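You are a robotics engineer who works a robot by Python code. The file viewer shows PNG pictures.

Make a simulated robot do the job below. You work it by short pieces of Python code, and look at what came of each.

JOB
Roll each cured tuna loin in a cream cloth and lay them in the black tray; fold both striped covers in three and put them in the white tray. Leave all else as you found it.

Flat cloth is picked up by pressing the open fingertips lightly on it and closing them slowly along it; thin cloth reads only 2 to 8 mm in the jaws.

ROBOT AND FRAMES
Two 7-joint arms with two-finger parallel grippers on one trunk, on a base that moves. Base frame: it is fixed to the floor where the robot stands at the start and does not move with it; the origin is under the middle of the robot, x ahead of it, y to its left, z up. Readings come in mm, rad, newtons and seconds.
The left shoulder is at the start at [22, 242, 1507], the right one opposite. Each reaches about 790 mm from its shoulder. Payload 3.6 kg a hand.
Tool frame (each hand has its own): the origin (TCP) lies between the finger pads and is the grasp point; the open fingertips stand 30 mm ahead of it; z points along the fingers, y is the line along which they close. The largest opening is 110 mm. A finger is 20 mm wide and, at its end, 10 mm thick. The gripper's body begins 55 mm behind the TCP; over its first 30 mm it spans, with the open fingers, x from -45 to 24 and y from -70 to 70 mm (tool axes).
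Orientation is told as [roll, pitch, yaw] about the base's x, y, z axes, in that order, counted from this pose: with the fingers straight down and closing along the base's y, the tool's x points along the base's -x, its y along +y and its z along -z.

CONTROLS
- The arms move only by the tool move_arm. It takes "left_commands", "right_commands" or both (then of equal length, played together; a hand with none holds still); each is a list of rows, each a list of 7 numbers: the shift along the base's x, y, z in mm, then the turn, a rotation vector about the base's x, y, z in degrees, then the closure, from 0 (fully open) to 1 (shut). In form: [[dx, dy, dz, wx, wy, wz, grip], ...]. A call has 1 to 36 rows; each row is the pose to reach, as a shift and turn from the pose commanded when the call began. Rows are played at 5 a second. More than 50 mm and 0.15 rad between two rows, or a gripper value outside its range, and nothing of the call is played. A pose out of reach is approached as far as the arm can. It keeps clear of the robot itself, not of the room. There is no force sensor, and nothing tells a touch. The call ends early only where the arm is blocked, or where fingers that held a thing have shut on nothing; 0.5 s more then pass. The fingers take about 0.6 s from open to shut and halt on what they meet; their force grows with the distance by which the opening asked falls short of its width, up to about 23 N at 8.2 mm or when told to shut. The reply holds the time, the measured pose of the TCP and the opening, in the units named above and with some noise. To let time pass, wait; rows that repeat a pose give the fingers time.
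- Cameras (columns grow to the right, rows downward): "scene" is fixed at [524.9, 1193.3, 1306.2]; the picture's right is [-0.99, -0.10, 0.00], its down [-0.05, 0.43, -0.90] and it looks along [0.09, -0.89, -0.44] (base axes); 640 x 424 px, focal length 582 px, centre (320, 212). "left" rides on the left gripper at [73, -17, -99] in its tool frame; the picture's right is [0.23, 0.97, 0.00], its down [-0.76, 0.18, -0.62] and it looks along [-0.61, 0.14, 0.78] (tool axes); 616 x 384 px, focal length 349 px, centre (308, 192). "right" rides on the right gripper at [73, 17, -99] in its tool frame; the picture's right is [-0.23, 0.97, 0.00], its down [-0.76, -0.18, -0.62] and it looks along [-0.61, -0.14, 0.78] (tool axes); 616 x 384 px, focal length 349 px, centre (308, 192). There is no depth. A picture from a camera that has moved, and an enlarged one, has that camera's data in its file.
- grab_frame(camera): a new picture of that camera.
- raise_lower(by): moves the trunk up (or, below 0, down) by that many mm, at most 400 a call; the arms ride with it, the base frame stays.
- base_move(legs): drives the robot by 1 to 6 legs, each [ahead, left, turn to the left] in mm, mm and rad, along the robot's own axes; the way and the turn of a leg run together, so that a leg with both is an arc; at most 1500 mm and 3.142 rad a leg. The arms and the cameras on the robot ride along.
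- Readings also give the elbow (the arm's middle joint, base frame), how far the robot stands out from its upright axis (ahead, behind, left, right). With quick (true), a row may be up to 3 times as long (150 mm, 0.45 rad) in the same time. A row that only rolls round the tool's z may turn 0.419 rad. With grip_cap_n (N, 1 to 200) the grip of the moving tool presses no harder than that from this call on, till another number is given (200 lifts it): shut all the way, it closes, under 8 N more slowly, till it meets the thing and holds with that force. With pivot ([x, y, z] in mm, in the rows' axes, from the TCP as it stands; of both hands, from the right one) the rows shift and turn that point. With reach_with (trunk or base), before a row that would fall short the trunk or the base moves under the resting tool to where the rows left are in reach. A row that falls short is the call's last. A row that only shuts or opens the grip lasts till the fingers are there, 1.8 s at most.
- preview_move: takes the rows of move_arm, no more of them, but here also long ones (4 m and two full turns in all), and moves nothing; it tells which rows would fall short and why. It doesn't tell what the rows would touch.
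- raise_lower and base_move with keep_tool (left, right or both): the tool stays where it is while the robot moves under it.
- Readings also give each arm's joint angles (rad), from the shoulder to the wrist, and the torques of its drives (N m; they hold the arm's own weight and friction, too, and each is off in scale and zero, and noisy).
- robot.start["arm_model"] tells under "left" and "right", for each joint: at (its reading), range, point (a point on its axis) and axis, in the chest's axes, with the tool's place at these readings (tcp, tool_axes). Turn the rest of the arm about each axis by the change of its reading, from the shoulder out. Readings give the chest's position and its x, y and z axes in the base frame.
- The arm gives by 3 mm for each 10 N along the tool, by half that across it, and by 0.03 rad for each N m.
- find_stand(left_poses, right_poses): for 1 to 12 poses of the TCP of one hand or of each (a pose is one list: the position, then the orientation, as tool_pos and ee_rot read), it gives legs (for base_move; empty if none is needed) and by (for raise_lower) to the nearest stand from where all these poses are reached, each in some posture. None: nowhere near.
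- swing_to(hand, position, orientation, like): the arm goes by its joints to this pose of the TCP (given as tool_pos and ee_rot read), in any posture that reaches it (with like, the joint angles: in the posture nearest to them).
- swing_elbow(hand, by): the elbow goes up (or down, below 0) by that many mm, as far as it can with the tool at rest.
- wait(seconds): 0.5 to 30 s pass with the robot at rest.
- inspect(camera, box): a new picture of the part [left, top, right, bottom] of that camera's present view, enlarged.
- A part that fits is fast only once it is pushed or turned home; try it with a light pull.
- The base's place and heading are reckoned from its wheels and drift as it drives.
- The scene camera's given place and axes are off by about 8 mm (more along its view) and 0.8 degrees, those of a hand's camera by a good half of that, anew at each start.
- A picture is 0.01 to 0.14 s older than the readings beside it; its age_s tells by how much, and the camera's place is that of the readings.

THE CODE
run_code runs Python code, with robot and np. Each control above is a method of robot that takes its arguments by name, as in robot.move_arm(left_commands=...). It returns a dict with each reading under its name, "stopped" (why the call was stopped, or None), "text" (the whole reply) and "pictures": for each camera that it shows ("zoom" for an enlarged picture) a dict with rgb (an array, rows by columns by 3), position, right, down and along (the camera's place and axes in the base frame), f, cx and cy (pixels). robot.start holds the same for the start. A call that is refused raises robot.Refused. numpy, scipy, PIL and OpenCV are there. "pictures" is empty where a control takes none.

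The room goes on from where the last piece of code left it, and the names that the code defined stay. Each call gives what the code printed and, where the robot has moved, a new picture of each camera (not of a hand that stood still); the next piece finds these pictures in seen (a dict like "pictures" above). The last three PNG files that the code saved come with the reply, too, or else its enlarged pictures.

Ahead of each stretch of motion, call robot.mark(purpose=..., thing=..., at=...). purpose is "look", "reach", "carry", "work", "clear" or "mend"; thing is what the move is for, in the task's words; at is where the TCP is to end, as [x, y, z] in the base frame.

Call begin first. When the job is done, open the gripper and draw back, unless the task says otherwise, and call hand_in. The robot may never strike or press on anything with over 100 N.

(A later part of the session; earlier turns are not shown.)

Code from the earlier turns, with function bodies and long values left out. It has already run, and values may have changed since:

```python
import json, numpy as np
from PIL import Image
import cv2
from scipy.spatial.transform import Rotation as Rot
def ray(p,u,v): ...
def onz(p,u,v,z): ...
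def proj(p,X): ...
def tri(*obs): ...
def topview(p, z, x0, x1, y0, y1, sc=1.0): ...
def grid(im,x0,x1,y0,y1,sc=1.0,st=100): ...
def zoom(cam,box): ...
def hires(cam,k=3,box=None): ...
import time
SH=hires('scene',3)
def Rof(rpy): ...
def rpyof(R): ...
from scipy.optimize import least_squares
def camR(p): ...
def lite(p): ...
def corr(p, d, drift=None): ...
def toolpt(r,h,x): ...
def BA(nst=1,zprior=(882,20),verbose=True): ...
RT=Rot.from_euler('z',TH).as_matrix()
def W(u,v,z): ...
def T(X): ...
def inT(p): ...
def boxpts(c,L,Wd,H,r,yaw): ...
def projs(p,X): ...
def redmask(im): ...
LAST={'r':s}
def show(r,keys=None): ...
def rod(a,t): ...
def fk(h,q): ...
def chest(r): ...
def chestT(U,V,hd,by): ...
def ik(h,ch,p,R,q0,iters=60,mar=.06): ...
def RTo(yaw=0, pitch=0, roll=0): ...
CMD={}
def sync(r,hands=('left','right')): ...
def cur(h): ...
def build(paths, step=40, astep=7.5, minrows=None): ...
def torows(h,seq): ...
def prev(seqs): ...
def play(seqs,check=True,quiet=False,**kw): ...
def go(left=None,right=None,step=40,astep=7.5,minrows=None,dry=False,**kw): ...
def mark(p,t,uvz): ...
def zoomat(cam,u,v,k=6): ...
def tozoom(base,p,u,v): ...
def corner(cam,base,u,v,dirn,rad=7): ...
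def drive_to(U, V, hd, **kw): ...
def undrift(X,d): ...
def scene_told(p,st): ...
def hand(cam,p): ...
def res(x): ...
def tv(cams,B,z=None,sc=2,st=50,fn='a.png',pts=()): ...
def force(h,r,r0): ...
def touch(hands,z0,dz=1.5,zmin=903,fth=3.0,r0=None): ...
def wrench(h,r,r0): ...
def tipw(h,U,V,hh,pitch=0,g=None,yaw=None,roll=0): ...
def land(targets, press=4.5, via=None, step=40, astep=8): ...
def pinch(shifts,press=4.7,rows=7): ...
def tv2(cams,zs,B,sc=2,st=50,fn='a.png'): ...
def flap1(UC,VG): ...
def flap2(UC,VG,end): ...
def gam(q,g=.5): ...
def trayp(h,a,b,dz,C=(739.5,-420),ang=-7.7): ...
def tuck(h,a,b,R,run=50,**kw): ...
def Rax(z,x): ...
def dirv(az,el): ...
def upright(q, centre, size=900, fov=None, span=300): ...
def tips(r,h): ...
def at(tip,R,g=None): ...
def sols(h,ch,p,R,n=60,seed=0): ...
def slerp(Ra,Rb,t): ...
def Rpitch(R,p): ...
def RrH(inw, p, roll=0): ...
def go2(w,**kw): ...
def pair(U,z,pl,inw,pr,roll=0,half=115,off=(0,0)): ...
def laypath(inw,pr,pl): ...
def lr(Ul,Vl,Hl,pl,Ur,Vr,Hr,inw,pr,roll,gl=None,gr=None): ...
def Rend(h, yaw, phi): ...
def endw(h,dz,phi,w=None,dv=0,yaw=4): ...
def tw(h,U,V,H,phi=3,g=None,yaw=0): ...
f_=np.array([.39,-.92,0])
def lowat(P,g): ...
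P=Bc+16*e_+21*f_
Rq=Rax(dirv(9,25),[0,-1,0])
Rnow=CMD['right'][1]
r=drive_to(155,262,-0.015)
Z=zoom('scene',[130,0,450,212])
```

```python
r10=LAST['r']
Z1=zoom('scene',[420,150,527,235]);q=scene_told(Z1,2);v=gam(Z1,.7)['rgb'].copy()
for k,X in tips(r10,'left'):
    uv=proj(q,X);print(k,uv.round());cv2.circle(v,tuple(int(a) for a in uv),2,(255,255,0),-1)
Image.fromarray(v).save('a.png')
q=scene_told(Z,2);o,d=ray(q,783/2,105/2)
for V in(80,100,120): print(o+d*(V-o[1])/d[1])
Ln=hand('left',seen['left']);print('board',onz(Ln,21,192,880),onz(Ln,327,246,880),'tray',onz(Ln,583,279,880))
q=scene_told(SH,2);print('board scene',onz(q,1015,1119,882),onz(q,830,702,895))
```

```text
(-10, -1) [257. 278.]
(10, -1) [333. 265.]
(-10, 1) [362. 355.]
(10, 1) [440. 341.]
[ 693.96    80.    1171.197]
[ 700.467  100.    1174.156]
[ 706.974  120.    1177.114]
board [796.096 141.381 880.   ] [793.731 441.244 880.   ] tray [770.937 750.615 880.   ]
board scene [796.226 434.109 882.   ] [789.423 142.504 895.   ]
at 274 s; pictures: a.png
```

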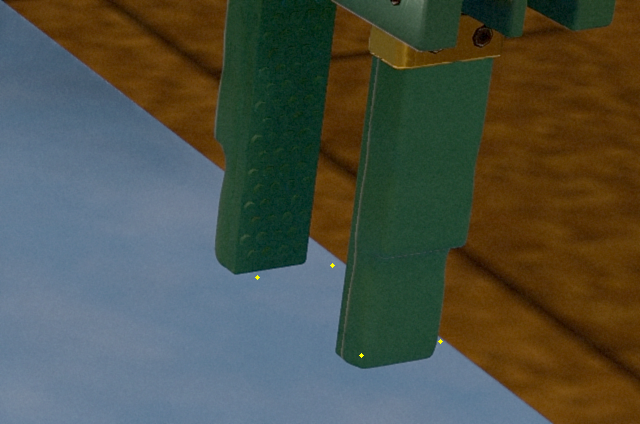

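```python
SADJ=np.zeros(4)
def adj(q,a):
    q=dict(q);Rz=Rot.from_euler('z',a[3],degrees=True).as_matrix();c=np.array([700,290,0.])
    q['position']=Rz@(q['position']-c)+c+a[:3]
    for k in('right','down','along'): q[k]=Rz@q[k]
    return q
tp=dict(tips(r10,'left'));qa=scene_told(Z1,2);qb=scene_told(SH,2)
def res(a): return np.r_[(proj(adj(qa,a),tp[(-10,-1)])-[236,273])/5,(proj(adj(qa,a),tp[(10,-1)])-[306,263])/5,(proj(adj(qb,a),[793.7,441.2,880])-[1015,1119])/6,(proj(adj(qb,a),[796,141.4,893])-[830,702])/5,a/[10,10,2,1]]
so=least_squares(res,np.zeros(4));SADJ=so.x;print(SADJ,so.fun.round(1))
def scn(p): return adj(scene_told(p,2),SADJ)
Rb=Rax(dirv(-15,12),[0,0,-1]);Rq=Rax(dirv(12,25),[0,-1,0]);R0l=CMD['left'][1]
mark('reach','red striped cover',(700,240,1190))
pl=[at((660,395,1075),slerp(R0l,Rax(dirv(-30,50),[0.3,1,0]),.8),45),at((668,340,1150),slerp(Rax(dirv(-30,40),[0.3,1,0]),Rb,.55),42),at((660,268,1196),Rb,40)]
pr=[at((742,125,1400),slerp(CMD['right'][1],Rq,.4)),at((750,185,1400),slerp(CMD['right'][1],Rq,.8)),at((753,211,1400),Rq)]
sq=go(left=pl,right=pr,astep=8.2,dry=True)
r=LAST['r'];c,Rc=chest(r);ch=(T(c),RT.T@Rc);q=np.array(r['left_joint angles'])
for p_,R_,g_ in sq['left'][::3]:
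    q,e,el=ik('left',ch,p_,R_,q);print(p_.round(),round(e,1),el.round(),q.round(2))
```

```text
[ 0.871 10.468  2.631  1.134] [ 0.2 -0.   1.3 -0.4 -0.6  0.  -2.2 -0.6  0.1  1.   1.3  1.1]
24 rows every row is in reach
[ 612.  374. 1037.] 0.0 [ 479.  631. 1231.] [ 1.44  0.63 -1.49  1.85  1.97 -1.92  1.76]
[ 626.  390. 1049.] 0.3 [ 468.  646. 1225.] [ 1.4   0.69 -1.43  1.94  1.81 -1.95  1.41]
[ 637.  398. 1066.] 0.0 [ 455.  662. 1218.] [ 1.35  0.75 -1.35  2.03  1.64 -1.91  1.02]
[ 643.  400. 1086.] 0.0 [ 438.  680. 1212.] [ 1.29  0.82 -1.27  2.11  1.5  -1.78  0.57]
[ 644.  398. 1108.] 0.0 [ 413.  703. 1206.] [ 1.21  0.92 -1.17  2.21  1.33 -1.55  0.28]
[ 644.  374. 1141.] 0.0 [ 397.  708. 1185.] [ 1.08  0.94 -1.07  2.32  0.99 -1.34  0.51]
[ 643.  342. 1169.] 0.0 [ 402.  684. 1149.] [ 0.95  0.82 -1.    2.37  0.65 -1.35  0.86]
[ 637.  305. 1191.] 0.0 [ 424.  620. 1104.] [ 0.87  0.57 -0.95  2.38  0.53 -1.64  1.24]
at 274 s; pictures: scene
```

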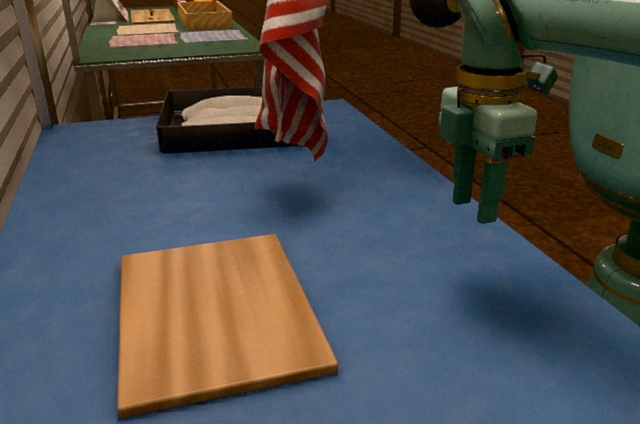

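```python
pl=[at((660,340,1085),slerp(R0l,Rb,.4),42),at((662,268,1196),Rb,40)]
pr=[at((745,140,1400),slerp(CMD['right'][1],Rq,.5)),at((753,211,1400),Rq)]
r=go(left=pl,right=pr,astep=7,step=22)
time.sleep(2.5)
GS=zoom('scene',[250,0,410,106]);Sg=scn(GS);Lz=zoom('left',[150,0,460,193]);GLz=hand('left',Lz)
Image.fromarray(gam(GS,.8)['rgb']).save('a.png');Image.fromarray(gam(Lz,.7)['rgb']).resize((1232,768),Image.LANCZOS).save('b.png')
for k,X in tips(LAST['r'],'left'): print(k,proj(Sg,X).round())
```

```text
t 277.1 stopped None
l: UVz[633.3, 275.3, 1201.9] rpyT[-0.6, -78.1, -14.1] w39.0 elb[487.0, 609.0, 1217.0] q[1.4, 0.55, -1.5, 2.34, 0.62, -1.89, 2.07]
r: UVz[726.3, 206.3, 1412.9] rpyT[-64.9, -4.6, 99.9] w2.2 elb[501.0, 69.0, 1229.0] q[1.37, -0.23, -0.37, 1.66, 2.34, 2.3, 1.13]
base UV [161. 231.] hd -0.019 chest [ 188.  234. 1285.] trunk [-398.0, 365.0]
(-10, -1) [600.  59.]
(10, -1) [611. 130.]
(-10, 1) [623.  78.]
(10, 1) [633. 153.]
at 280 s; pictures: scene, right, left, a.png, b.png
```

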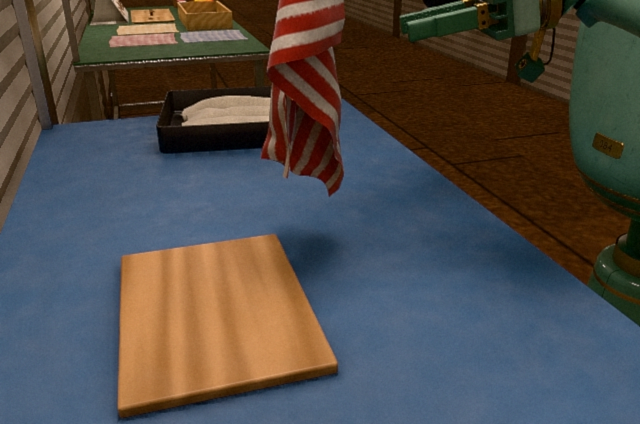

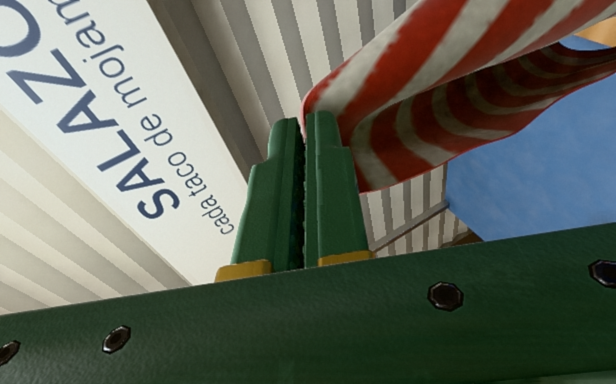

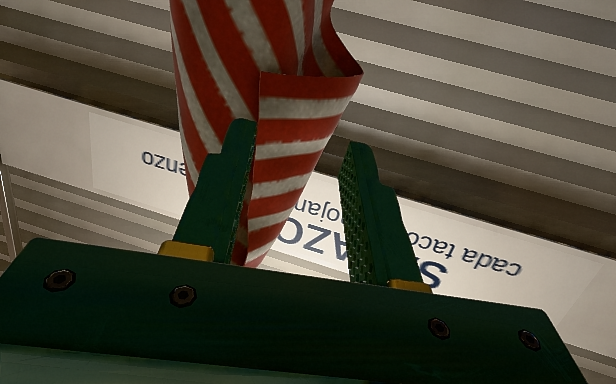

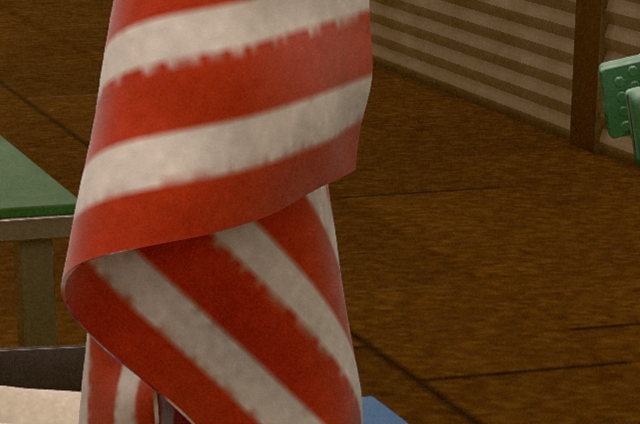

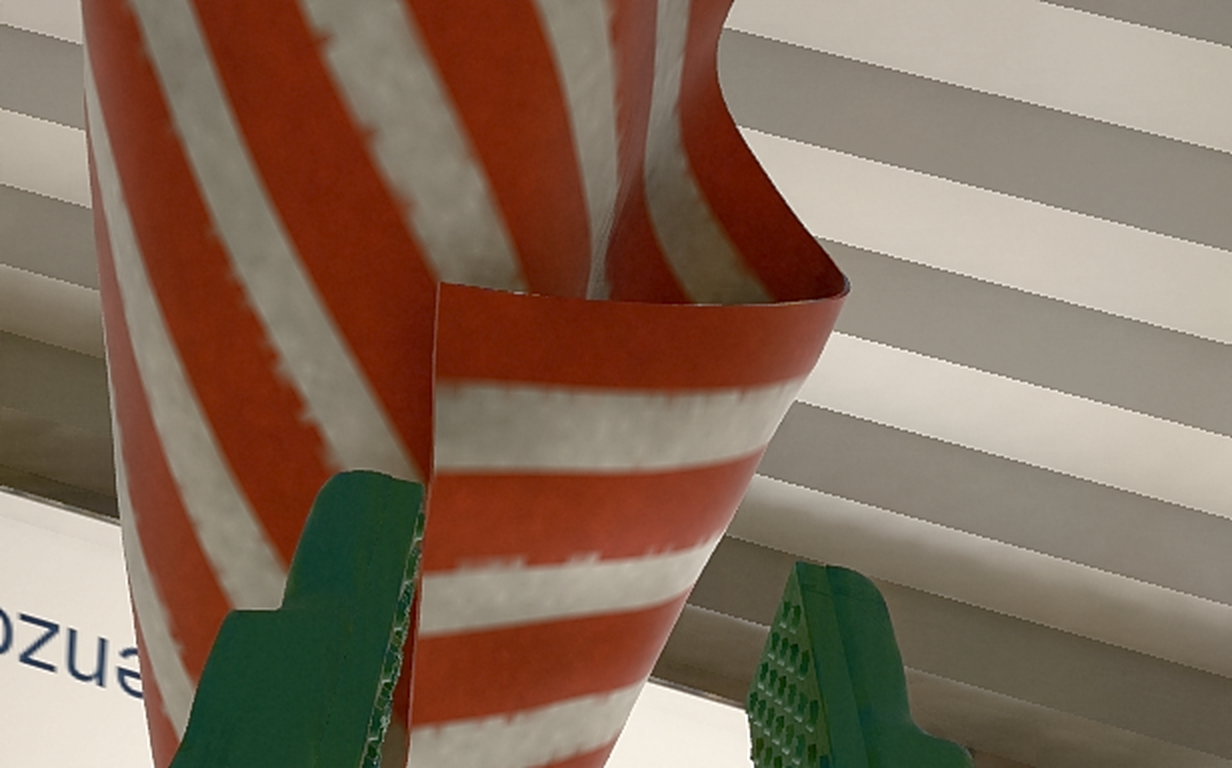

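```python
for n,a,b in [('corner',(356,170),(440,281)),('r/w',(361,124),(436,380)),('w/r',(372,76),(433,473)),('r/w2',(369,13),(424,577))]:
    print(n,tri((Sg,a[0],a[1]-4),(GLz,b[0]/2,b[1]/2)))
def match(qa,pa,qb,poly):
    best=None
    for (u0,v0),(u1,v1) in zip(poly[:-1],poly[1:]):
        for t in np.linspace(0,1,40):
            X,e=tri((qa,*pa),(qb,(u0+t*(u1-u0))/2,(v0+t*(v1-v0))/2))
            if best is None or e[0]<best[1]: best=(X.round(1),e[0])
    return best
for pa in[(330,179),(290,200),(220,228),(130,246)]: print(match(Sg,pa,GLz,[(440,281),(600,300),(750,305),(830,298),(850,287)]))
```

```text
corner (array([ 724.088,  226.327, 1176.655]), [0.6, 0.6])
r/w (array([ 723.266,  228.494, 1190.202]), [1.0, 1.0])
w/r (array([ 720.924,  231.125, 1203.539]), [1.0, 1.0])
r/w2 (array([ 722.251,  232.141, 1220.668]), [1.1, 1.1])
(array([ 738.1,  245.4, 1176.2]), 0.0)
(array([ 755.1,  262.9, 1174.3]), 0.0)
(array([ 779.6,  279.7, 1171.3]), 0.0)
(array([ 804.6,  282. , 1169.9]), 1.3)
at 280 s; pictures: none, as the robot has not moved
```

```python
for pa in[(235,240),(280,285),(330,340)]: print('w1',match(Sg,pa,GLz,[(480,285),(410,150),(350,0)]))
for pa in[(317,192),(335,240)]: print('w2',match(Sg,pa,GLz,[(400,500),(290,330),(215,170),(160,0)]))
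for az in(0,10,20,30):
    Rb2=Rax(dirv(az,8),[0,0,-1]);sq=build({'left':[at((700,228,1192),Rb2,44),at((748,238,1187),Rb2,44)]},[25,14],8);print(az,prev(sq)[:200])
```

```text
w1 (array([ 753.8,  200.2, 1151.7]), 0.0)
w1 (array([ 740.1,  201.5, 1141.1]), 3.4)
w1 (array([ 726.2,  209.2, 1133.2]), 11.4)
w2 (array([ 723.5,  185.9, 1162. ]), 0.1)
w2 (array([ 716.8,  183.8, 1148.4]), 1.9)
0 every row is in reach
10 every row is in reach
20 left hand would fall short: row 5, 6, 7, 8, 9 (row 5: the arm would meet the other arm; short by 5.0 mm and 0.07 rad; another posture of the arm reaches the last pose; with reach_with the robot looks 
30 left hand would fall short: row 5, 6, 7, 8, 9, 10 (row 5: the arm would meet the other arm; short by 8.0 mm and 0.105 rad; the last pose is in reach with the trunk moved by 50.0 mm; with reach_with th
at 281 s; pictures: scene
```

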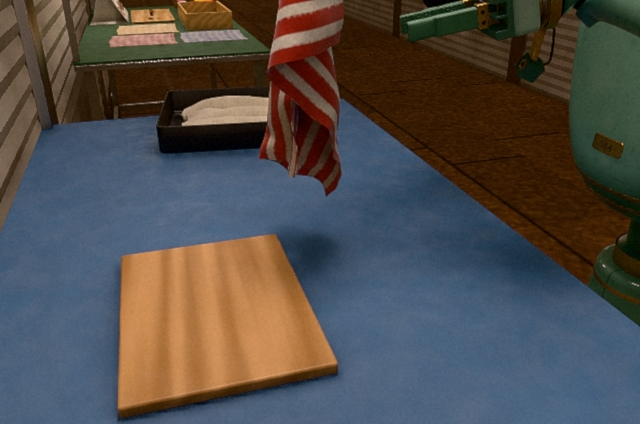

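```python
Rb2=Rax(dirv(10,8),[0,0,-1])
r=go(left=[at((700,229,1194),Rb2,44),at((742,237,1189),Rb2,44)],step=[25,14],astep=8,quiet=True)
Lz=zoom('left',[150,20,460,213]);Image.fromarray(gam(Lz,.7)['rgb']).save('a.png')
r=go(left=[(None,None,0)],minrows=[4],grip_cap_n=200)
GS=zoom('scene',[250,0,410,106]);Image.fromarray(gam(GS,.8)['rgb']).save('b.png')
```

```text
t 285.1 stopped None
l: UVz[712.8, 232.5, 1193.0] rpyT[-0.2, -81.8, 10.3] w1.9 elb[509.0, 487.0, 1186.0] q[1.31, 0.14, -1.43, 1.78, 0.62, -2.26, 2.26]
r: UVz[726.6, 205.8, 1412.4] rpyT[-64.9, -4.6, 99.9] w2.2 elb[501.0, 69.0, 1228.0] q[1.37, -0.23, -0.37, 1.66, 2.34, 2.3, 1.13]
base UV [161. 231.] hd -0.019 chest [ 188.  234. 1285.] trunk [-398.0, 365.0]
at 285 s; pictures: scene, left, a.png, b.png
```

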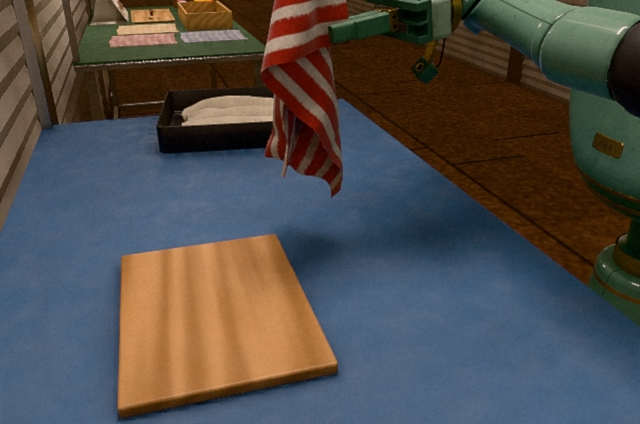

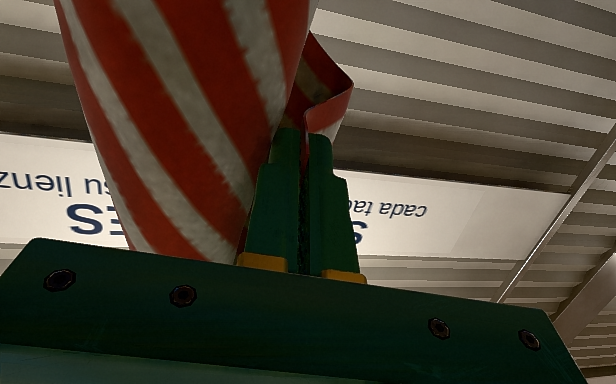

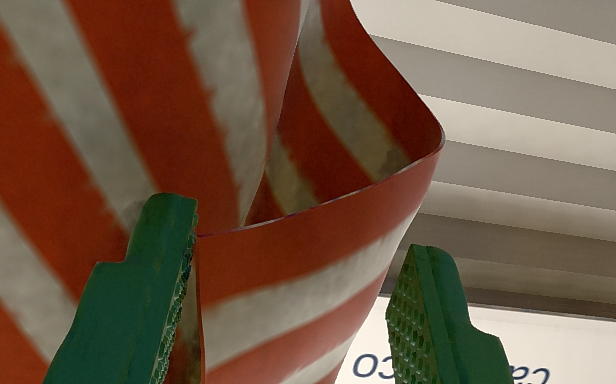

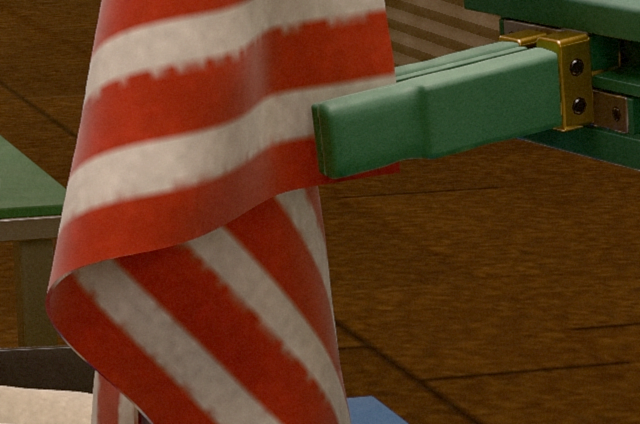

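```python
VC=272;DU=-40
def pair(U,z,pl,inw,pr,roll=0,off=(0,0)): return at((U+DU,VC+118,z),RTo(-90,pl)),at((U+DU+off[0],VC-90,z+4+off[1]),RrH(inw,pr,roll))
w=[pair(810,1325,-50,48,-40)]
mark('work','red striped cover',w[0][0][0])
r=go2(w,step=20,astep=7)
time.sleep(2)
GS=zoom('scene',[170,60,390,300]);Sg=scn(GS);Image.fromarray(gam(GS,.8)['rgb']).save('a.png')
Rz=zoom('right',[230,0,480,260]);Image.fromarray(gam(Rz,.7)['rgb']).save('c.png')
```

```text
t 288.8 stopped None
l: UVz[746.7, 390.4, 1344.0] rpyT[50.0, 0.1, -90.3] w1.9 elb[468.0, 631.0, 1376.0] q[1.98, 0.63, -1.43, 1.71, 1.66, -1.76, 0.06]
r: UVz[757.1, 160.3, 1344.5] rpyT[-51.6, -34.5, 125.8] w2.2 elb[501.0, 56.0, 1214.0] q[1.32, -0.24, 0.2, 1.39, 2.78, 2.44, 0.76]
base UV [161. 231.] hd -0.019 chest [ 188.  234. 1285.] trunk [-398.0, 365.0]
at 291 s; pictures: scene, right, left, a.png, c.png
```

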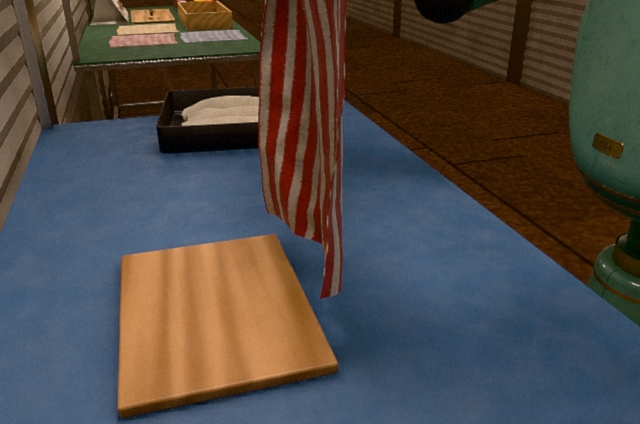

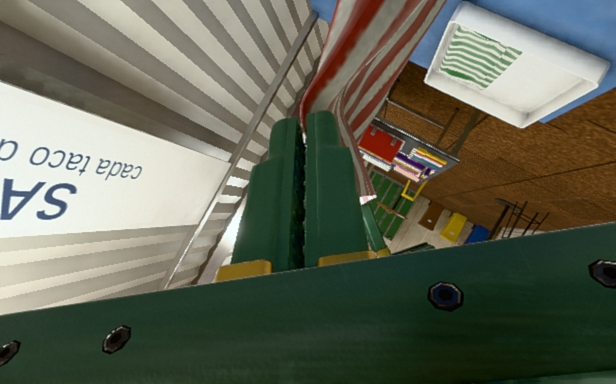

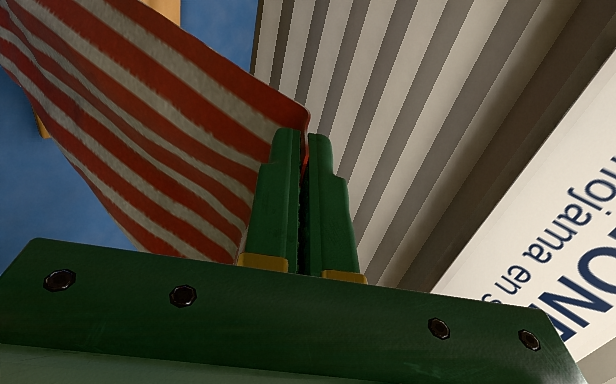

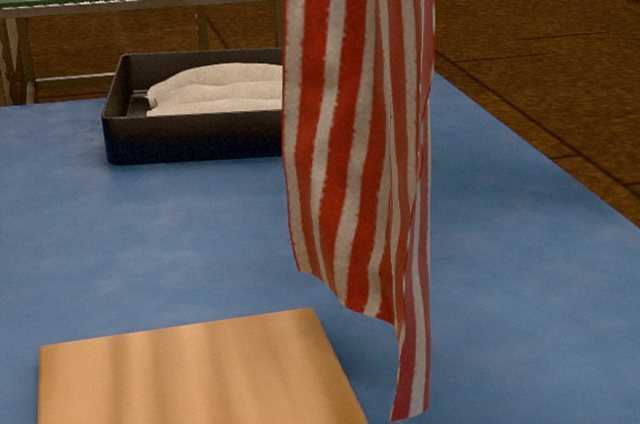

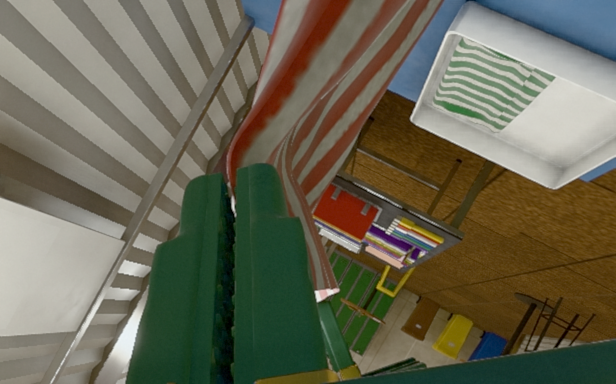

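```python
for (u,v),Vs in[((391,421),(380,400)),((297,270),(140,160)),((395,324),(260,290))]:
    o,d=ray(Sg,u,v);print([(o+d*(V-o[1])/d[1]).round() for V in Vs])
def laypath(inw,pr,pl):
    return [pair(792,1277,-48,inw[0],pr[0],off=(0,-2)),pair(737,1236,pl[0],inw[1],pr[1],off=(0,-2)),pair(660,1180,pl[1],inw[2],pr[2],off=(0,-2)),pair(590,1130,pl[2],inw[3],pr[3],off=(0,-2)),pair(535,1078,pl[3],inw[4],pr[4],off=(0,-2)),pair(525,1000,pl[4],inw[5],pr[5],off=(0,-2))]
w=laypath([46,45,45,45,45,42],[-40,-40,-36,-30,-22,-12],[-42,-32,-22,-12,-6]);sq=build({'left':[a for a,b in w],'right':[b for a,b in w]},24,7);print(prev(sq)[:400])
```

```text
[array([794., 380., 933.]), array([800., 400., 947.])]
[array([803., 140., 926.]), array([807., 160., 936.])]
[array([755., 260., 931.]), array([764., 290., 949.])]
every row is in reach
at 291 s; pictures: scene
```

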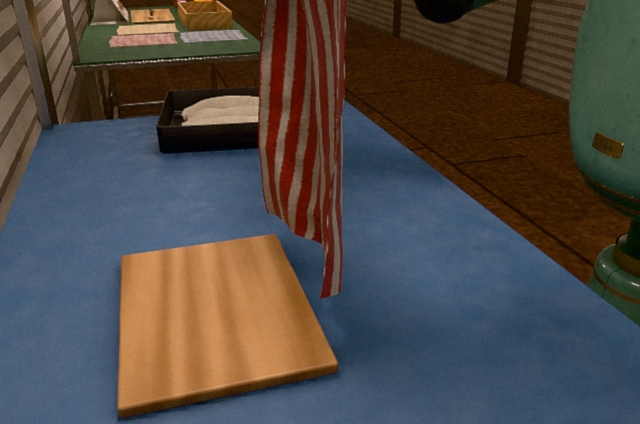

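```python
w=laypath([46,45,45,45,45,42],[-40,-40,-36,-30,-22,-12],[-42,-32,-22,-12,-6]);w[0]=pair(785,1282,-48,46,-40,off=(0,-2))
mark('work','red striped cover',w[-1][0][0])
r=go2(w,step=22,astep=7)
GS=zoom('scene',[260,110,620,348]);Sg=scn(GS);Image.fromarray(gam(GS,.8)['rgb']).resize((1280,848),Image.LANCZOS).save('a.png')
Ln=hand('left',robot.grab_frame(camera='left')['pictures']['left'])
tv2([Ln,Sg],[881,884],(440,820,100,440),sc=1.7,fn='b.png')
```

```text
t 295.9 stopped None
l: UVz[480.5, 390.6, 1029.2] rpyT[6.2, 0.1, -89.9] w1.9 elb[453.0, 675.0, 1272.0] q[1.63, 0.8, -1.82, 2.41, 1.77, -1.7, 0.61]
r: UVz[479.3, 162.5, 1023.5] rpyT[-15.8, -41.0, 100.3] w2.2 elb[230.0, 26.0, 973.0] q[0.07, -0.1, -0.14, 2.38, 2.72, 2.64, 0.92]
base UV [161. 231.] hd -0.019 chest [ 188.  235. 1285.] trunk [-398.0, 365.0]
at 296 s; pictures: scene, right, left, a.png, b.png
```

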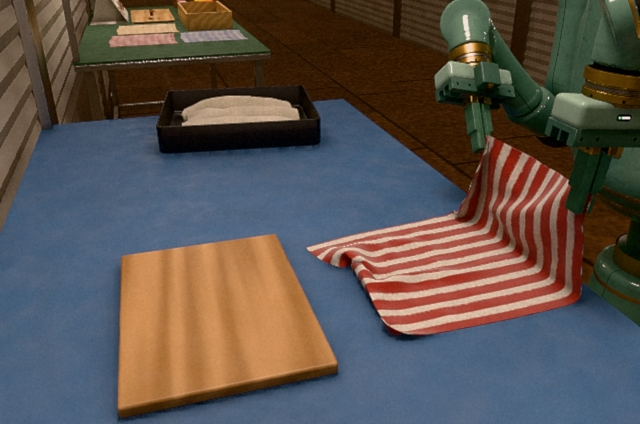

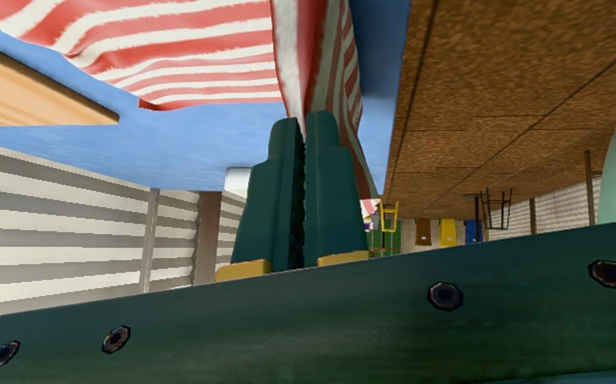

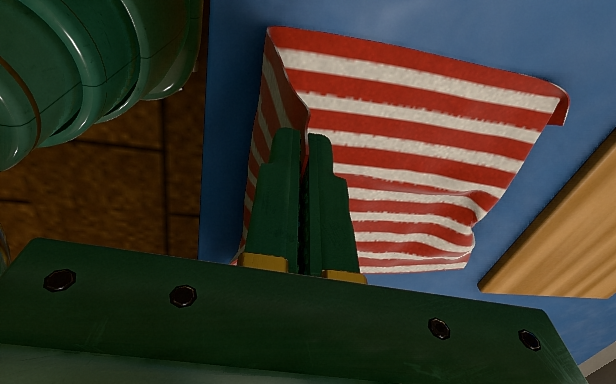

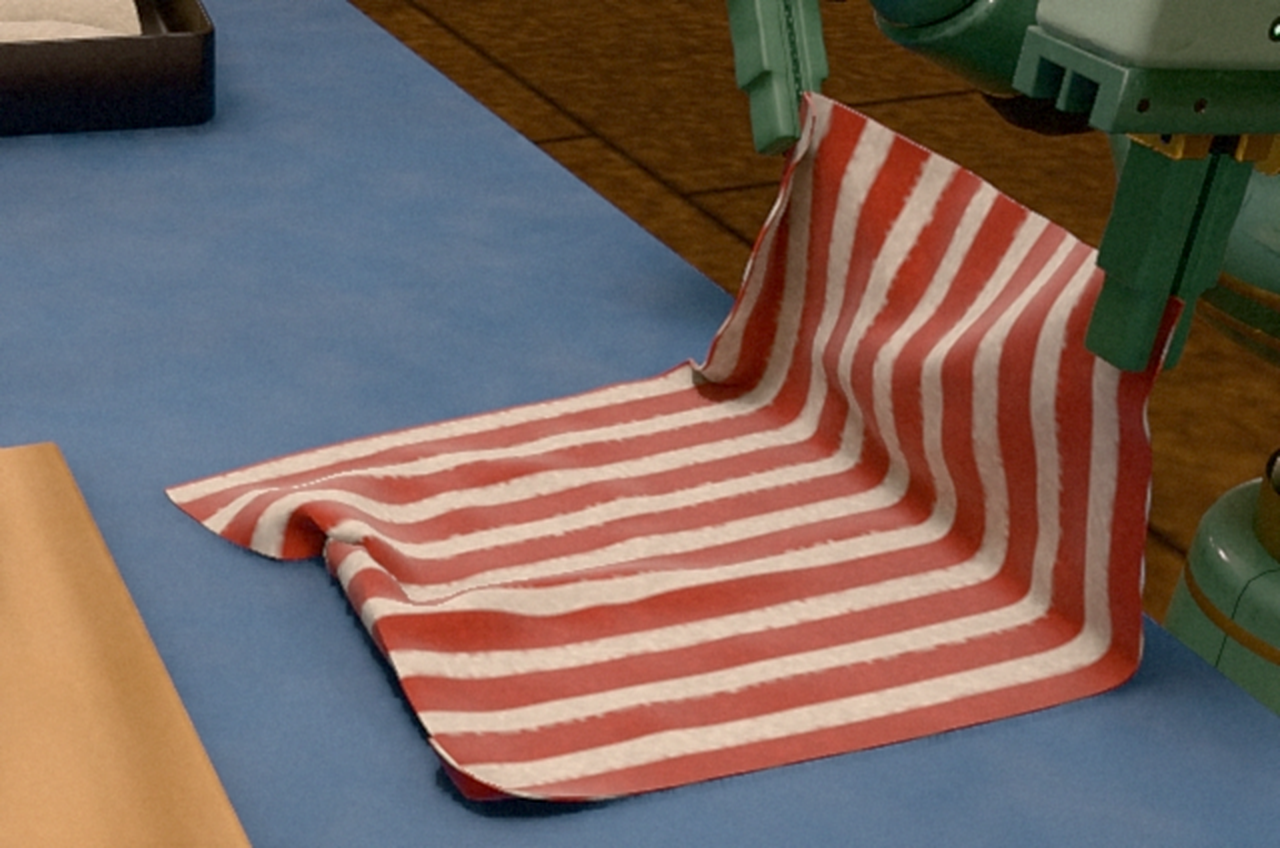

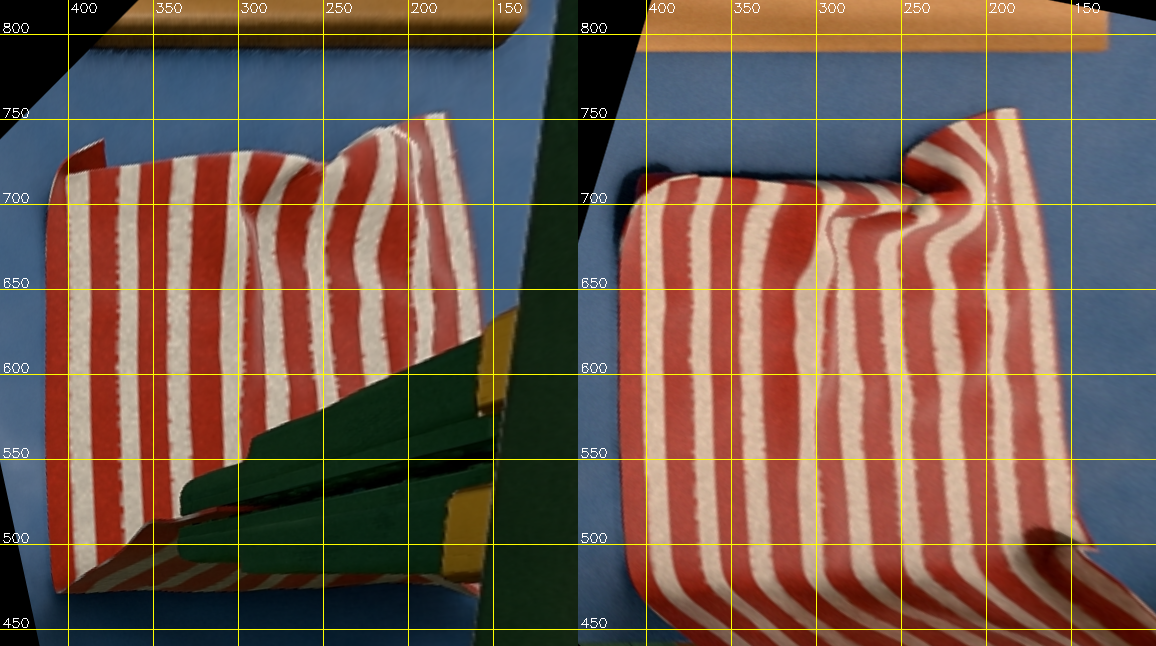

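```python
DU=0
def pq(U,z,pl,inw,pr): return pair(U,z,pl,inw,pr,off=(0,-2))
up=[pq(515,1085,-14,45,-23),pq(620,1200,-33,45,-36),pq(750,1305,-48,46,-42),pq(865,1335,-55,46,-48)]
dn=[pq(858,1302,-55,46,-48),pq(800,1275,-52,46,-45),pq(730,1248,-47,45,-42),pq(660,1205,-38,45,-39),pq(600,1160,-29,45,-35),pq(545,1118,-21,45,-29),pq(495,1076,-12,45,-22),pq(485,1000,-6,42,-12)]
w=up+dn;sq=build({'left':[a for a,b in w],'right':[b for a,b in w]},30,7);print(len(sq['left']),prev(sq)[:400])
mark('mend','red striped cover',up[-1][0][0])
r=go2(up,step=[30,32,30,22],astep=7)
```

```text
42 every row is in reach
t 300.8 stopped None
l: UVz[840.5, 390.8, 1351.7] rpyT[54.9, 0.0, -89.8] w1.9 elb[494.0, 584.0, 1364.0] q[1.91, 0.47, -1.41, 1.3, 1.44, -1.51, -0.24]
r: UVz[849.0, 161.2, 1351.0] rpyT[-57.9, -28.7, 127.5] w2.2 elb[507.0, 64.0, 1288.0] q[1.58, -0.3, 0.55, 0.85, 2.76, 1.92, 0.68]
base UV [161. 231.] hd -0.019 chest [ 187.  235. 1285.] trunk [-398.0, 365.0]
at 301 s; pictures: scene, right, left
```

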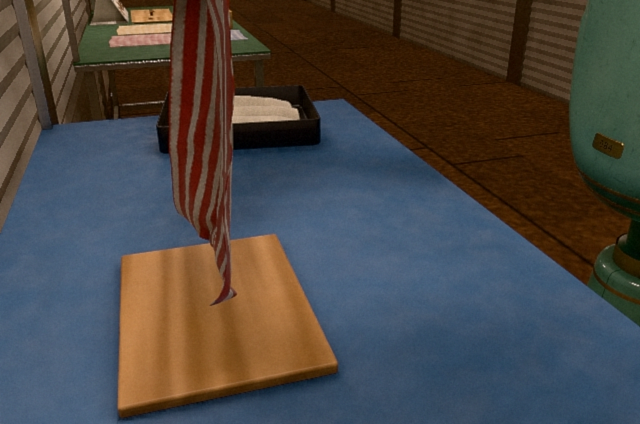

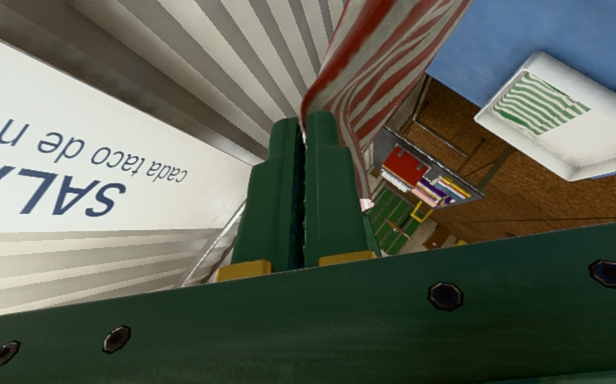

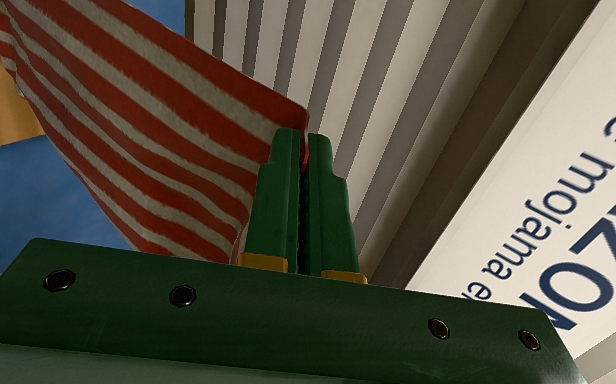

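```python
mark('work','red striped cover',dn[-1][0][0])
r=go2(dn,step=[18,22,26,26,26,26,26,22],astep=7)
GS=zoom('scene',[260,110,620,348]);Sg=scn(GS);Image.fromarray(gam(GS,.8)['rgb']).save('a.png')
Ln=hand('left',robot.grab_frame(camera='left')['pictures']['left'])
tv2([Ln,Sg],[881,884],(420,820,100,440),sc=1.7,fn='b.png')
```

```text
t 306.5 stopped None
l: UVz[481.5, 389.9, 1029.7] rpyT[6.4, -0.1, -90.0] w1.9 elb[452.0, 676.0, 1266.0] q[1.6, 0.8, -1.79, 2.41, 1.77, -1.72, 0.61]
r: UVz[479.7, 162.2, 1023.8] rpyT[-16.0, -40.7, 100.7] w2.2 elb[231.0, 23.0, 974.0] q[0.07, -0.09, -0.15, 2.38, 2.74, 2.63, 0.93]
base UV [161. 231.] hd -0.019 chest [ 187.  235. 1286.] trunk [-398.0, 365.0]
at 307 s; pictures: scene, right, left, a.png, b.png
```

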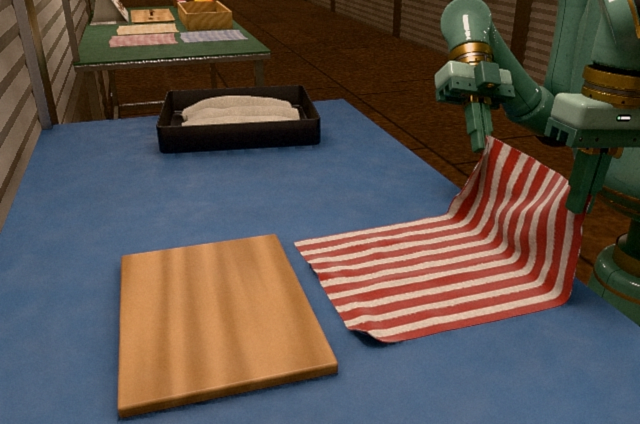

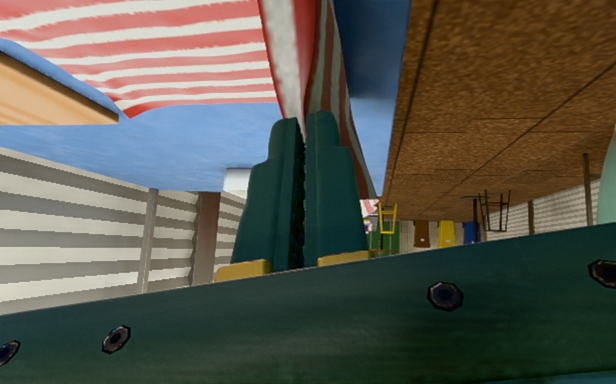

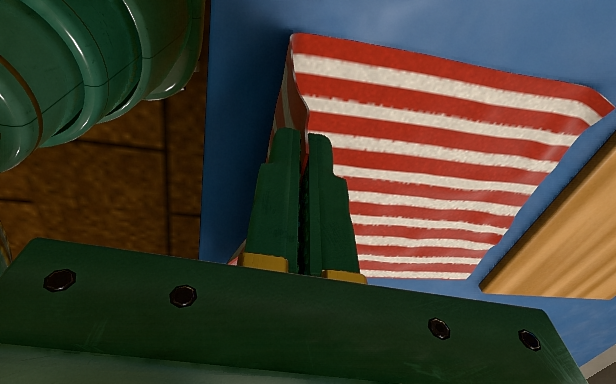

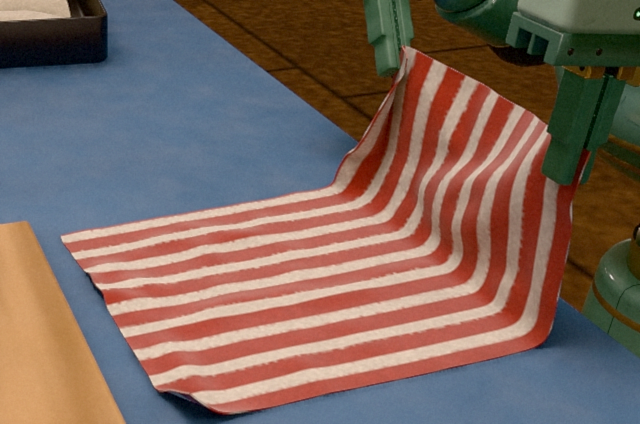

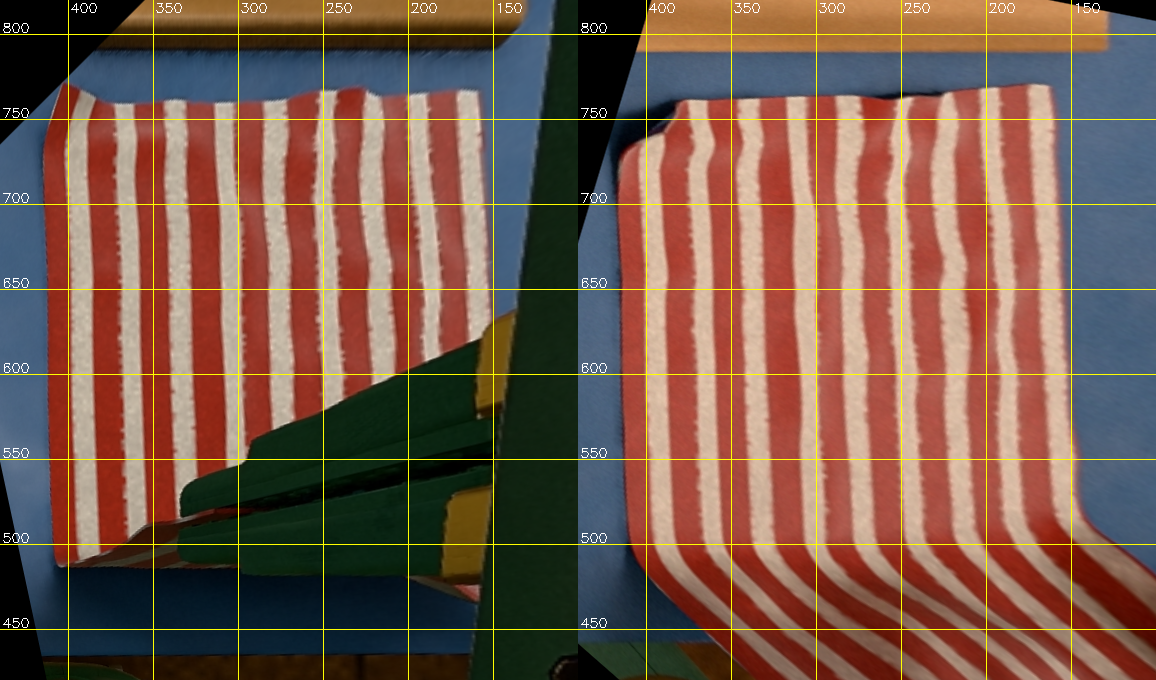

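```python
Wf=[lr(480,390,104,-3,483,184,102,38,-9,8),lr(512,391,93,6,517,186,93,30,-6,30),lr(550,393,69,16,558,188,70,20,-2,55),lr(578,394,38,26,590,189,40,10,3,75),lr(592,395,15,32,604,189,16,2,6,86)]
mark('work','red striped cover',Wf[-1][0][0])
r=go2(Wf,step=20,astep=7.5)
GS=zoom('scene',[330,160,600,339]);Sg=scn(GS);Image.fromarray(gam(GS,.8)['rgb']).resize((1280,848),Image.LANCZOS).save('a.png')
Ln=hand('left',robot.grab_frame(camera='left')['pictures']['left']);Rn=hand('right',robot.grab_frame(camera='right')['pictures']['right'])
tv2([Ln,Sg],[884,886],(420,820,100,440),sc=1.7,fn='b.png')
```

```text
t 310.4 stopped None
l: UVz[607.2, 395.0, 921.2] rpyT[-31.8, -0.2, -89.8] w1.9 elb[499.0, 564.0, 1194.0] q[1.36, 0.39, -1.76, 1.12, 2.47, -1.94, -0.22]
r: UVz[606.6, 188.4, 930.1] rpyT[2.5, 5.7, 4.1] w2.2 elb[382.0, 52.0, 1034.0] q[0.61, -0.16, -0.46, 1.43, 2.11, 2.8, 2.38]
base UV [161. 231.] hd -0.019 chest [ 187.  235. 1285.] trunk [-398.0, 365.0]
at 311 s; pictures: scene, right, left, a.png, b.png
```

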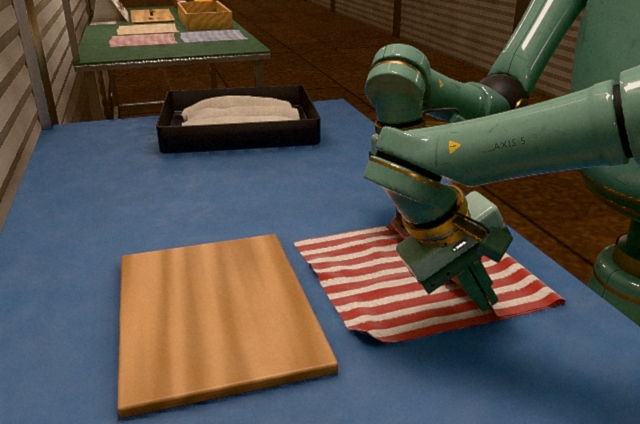

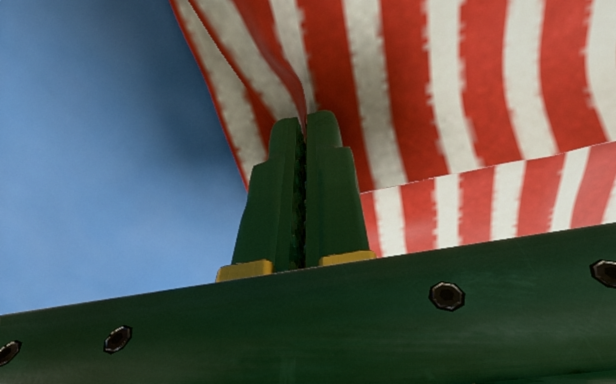

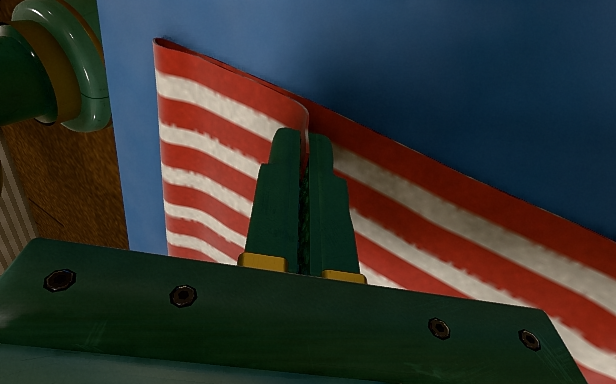

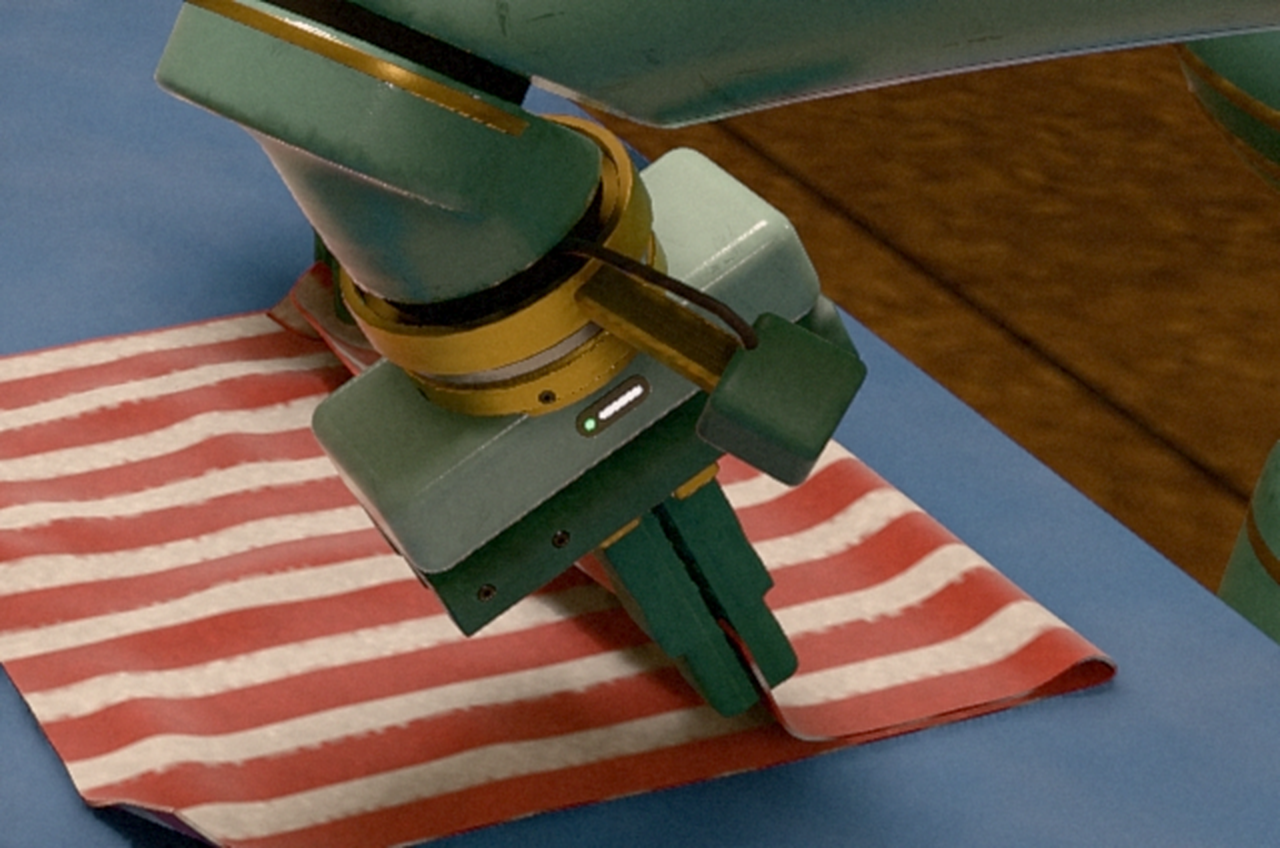

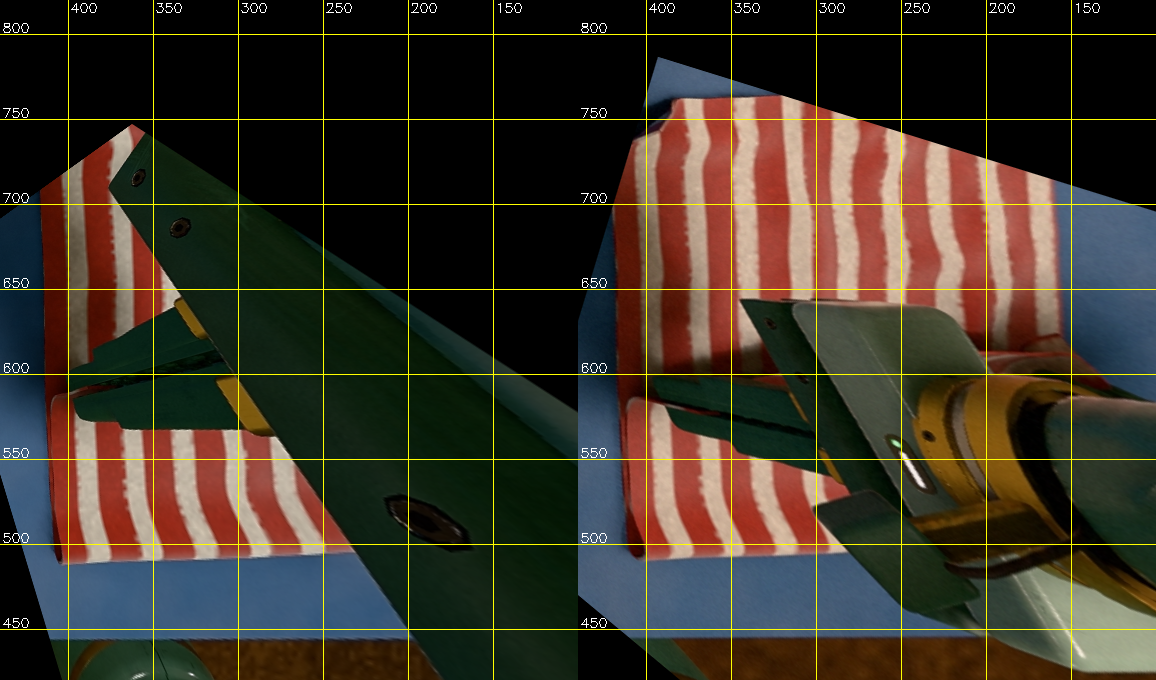

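```python
mark('clear','red striped cover',(690,380,990))
pl,pr=cur('left'),cur('right')
r=go(left=[(pl+[4,0,3],None,16),(pl+[30,0,22],RTo(-90,22),24),((692,382,990),RTo(-90),38)],
     right=[(pr+[0,-18,0],None,38),(pr+[5,-20,32],None,38),((695,185,995),RTo(90),38)],step=[8,16,35],astep=8.2)
Ln=hand('left',robot.grab_frame(camera='left')['pictures']['left']);Rn=hand('right',robot.grab_frame(camera='right')['pictures']['right'])
tv2([Ln,Rn],[881,885],(460,800,110,450),sc=1.7,fn='b.png')
GS=zoom('scene',[280,180,580,360]);Image.fromarray(gam(GS,.8)['rgb']).save('a.png')
```

```text
t 314.5 stopped None
l: UVz[692.1, 382.5, 989.9] rpyT[0.0, -0.2, -90.0] w38.1 elb[499.0, 591.0, 1238.0] q[1.5, 0.49, -1.67, 1.38, 1.97, -1.65, -0.15]
r: UVz[694.6, 185.3, 995.0] rpyT[0.2, 0.0, 90.3] w38.4 elb[459.0, 35.0, 1109.0] q[0.97, -0.1, -0.6, 1.13, 2.58, 2.5, 1.19]
base UV [161. 231.] hd -0.019 chest [ 187.  235. 1285.] trunk [-398.0, 365.0]
at 314 s; pictures: scene, right, left, b.png, a.png
```

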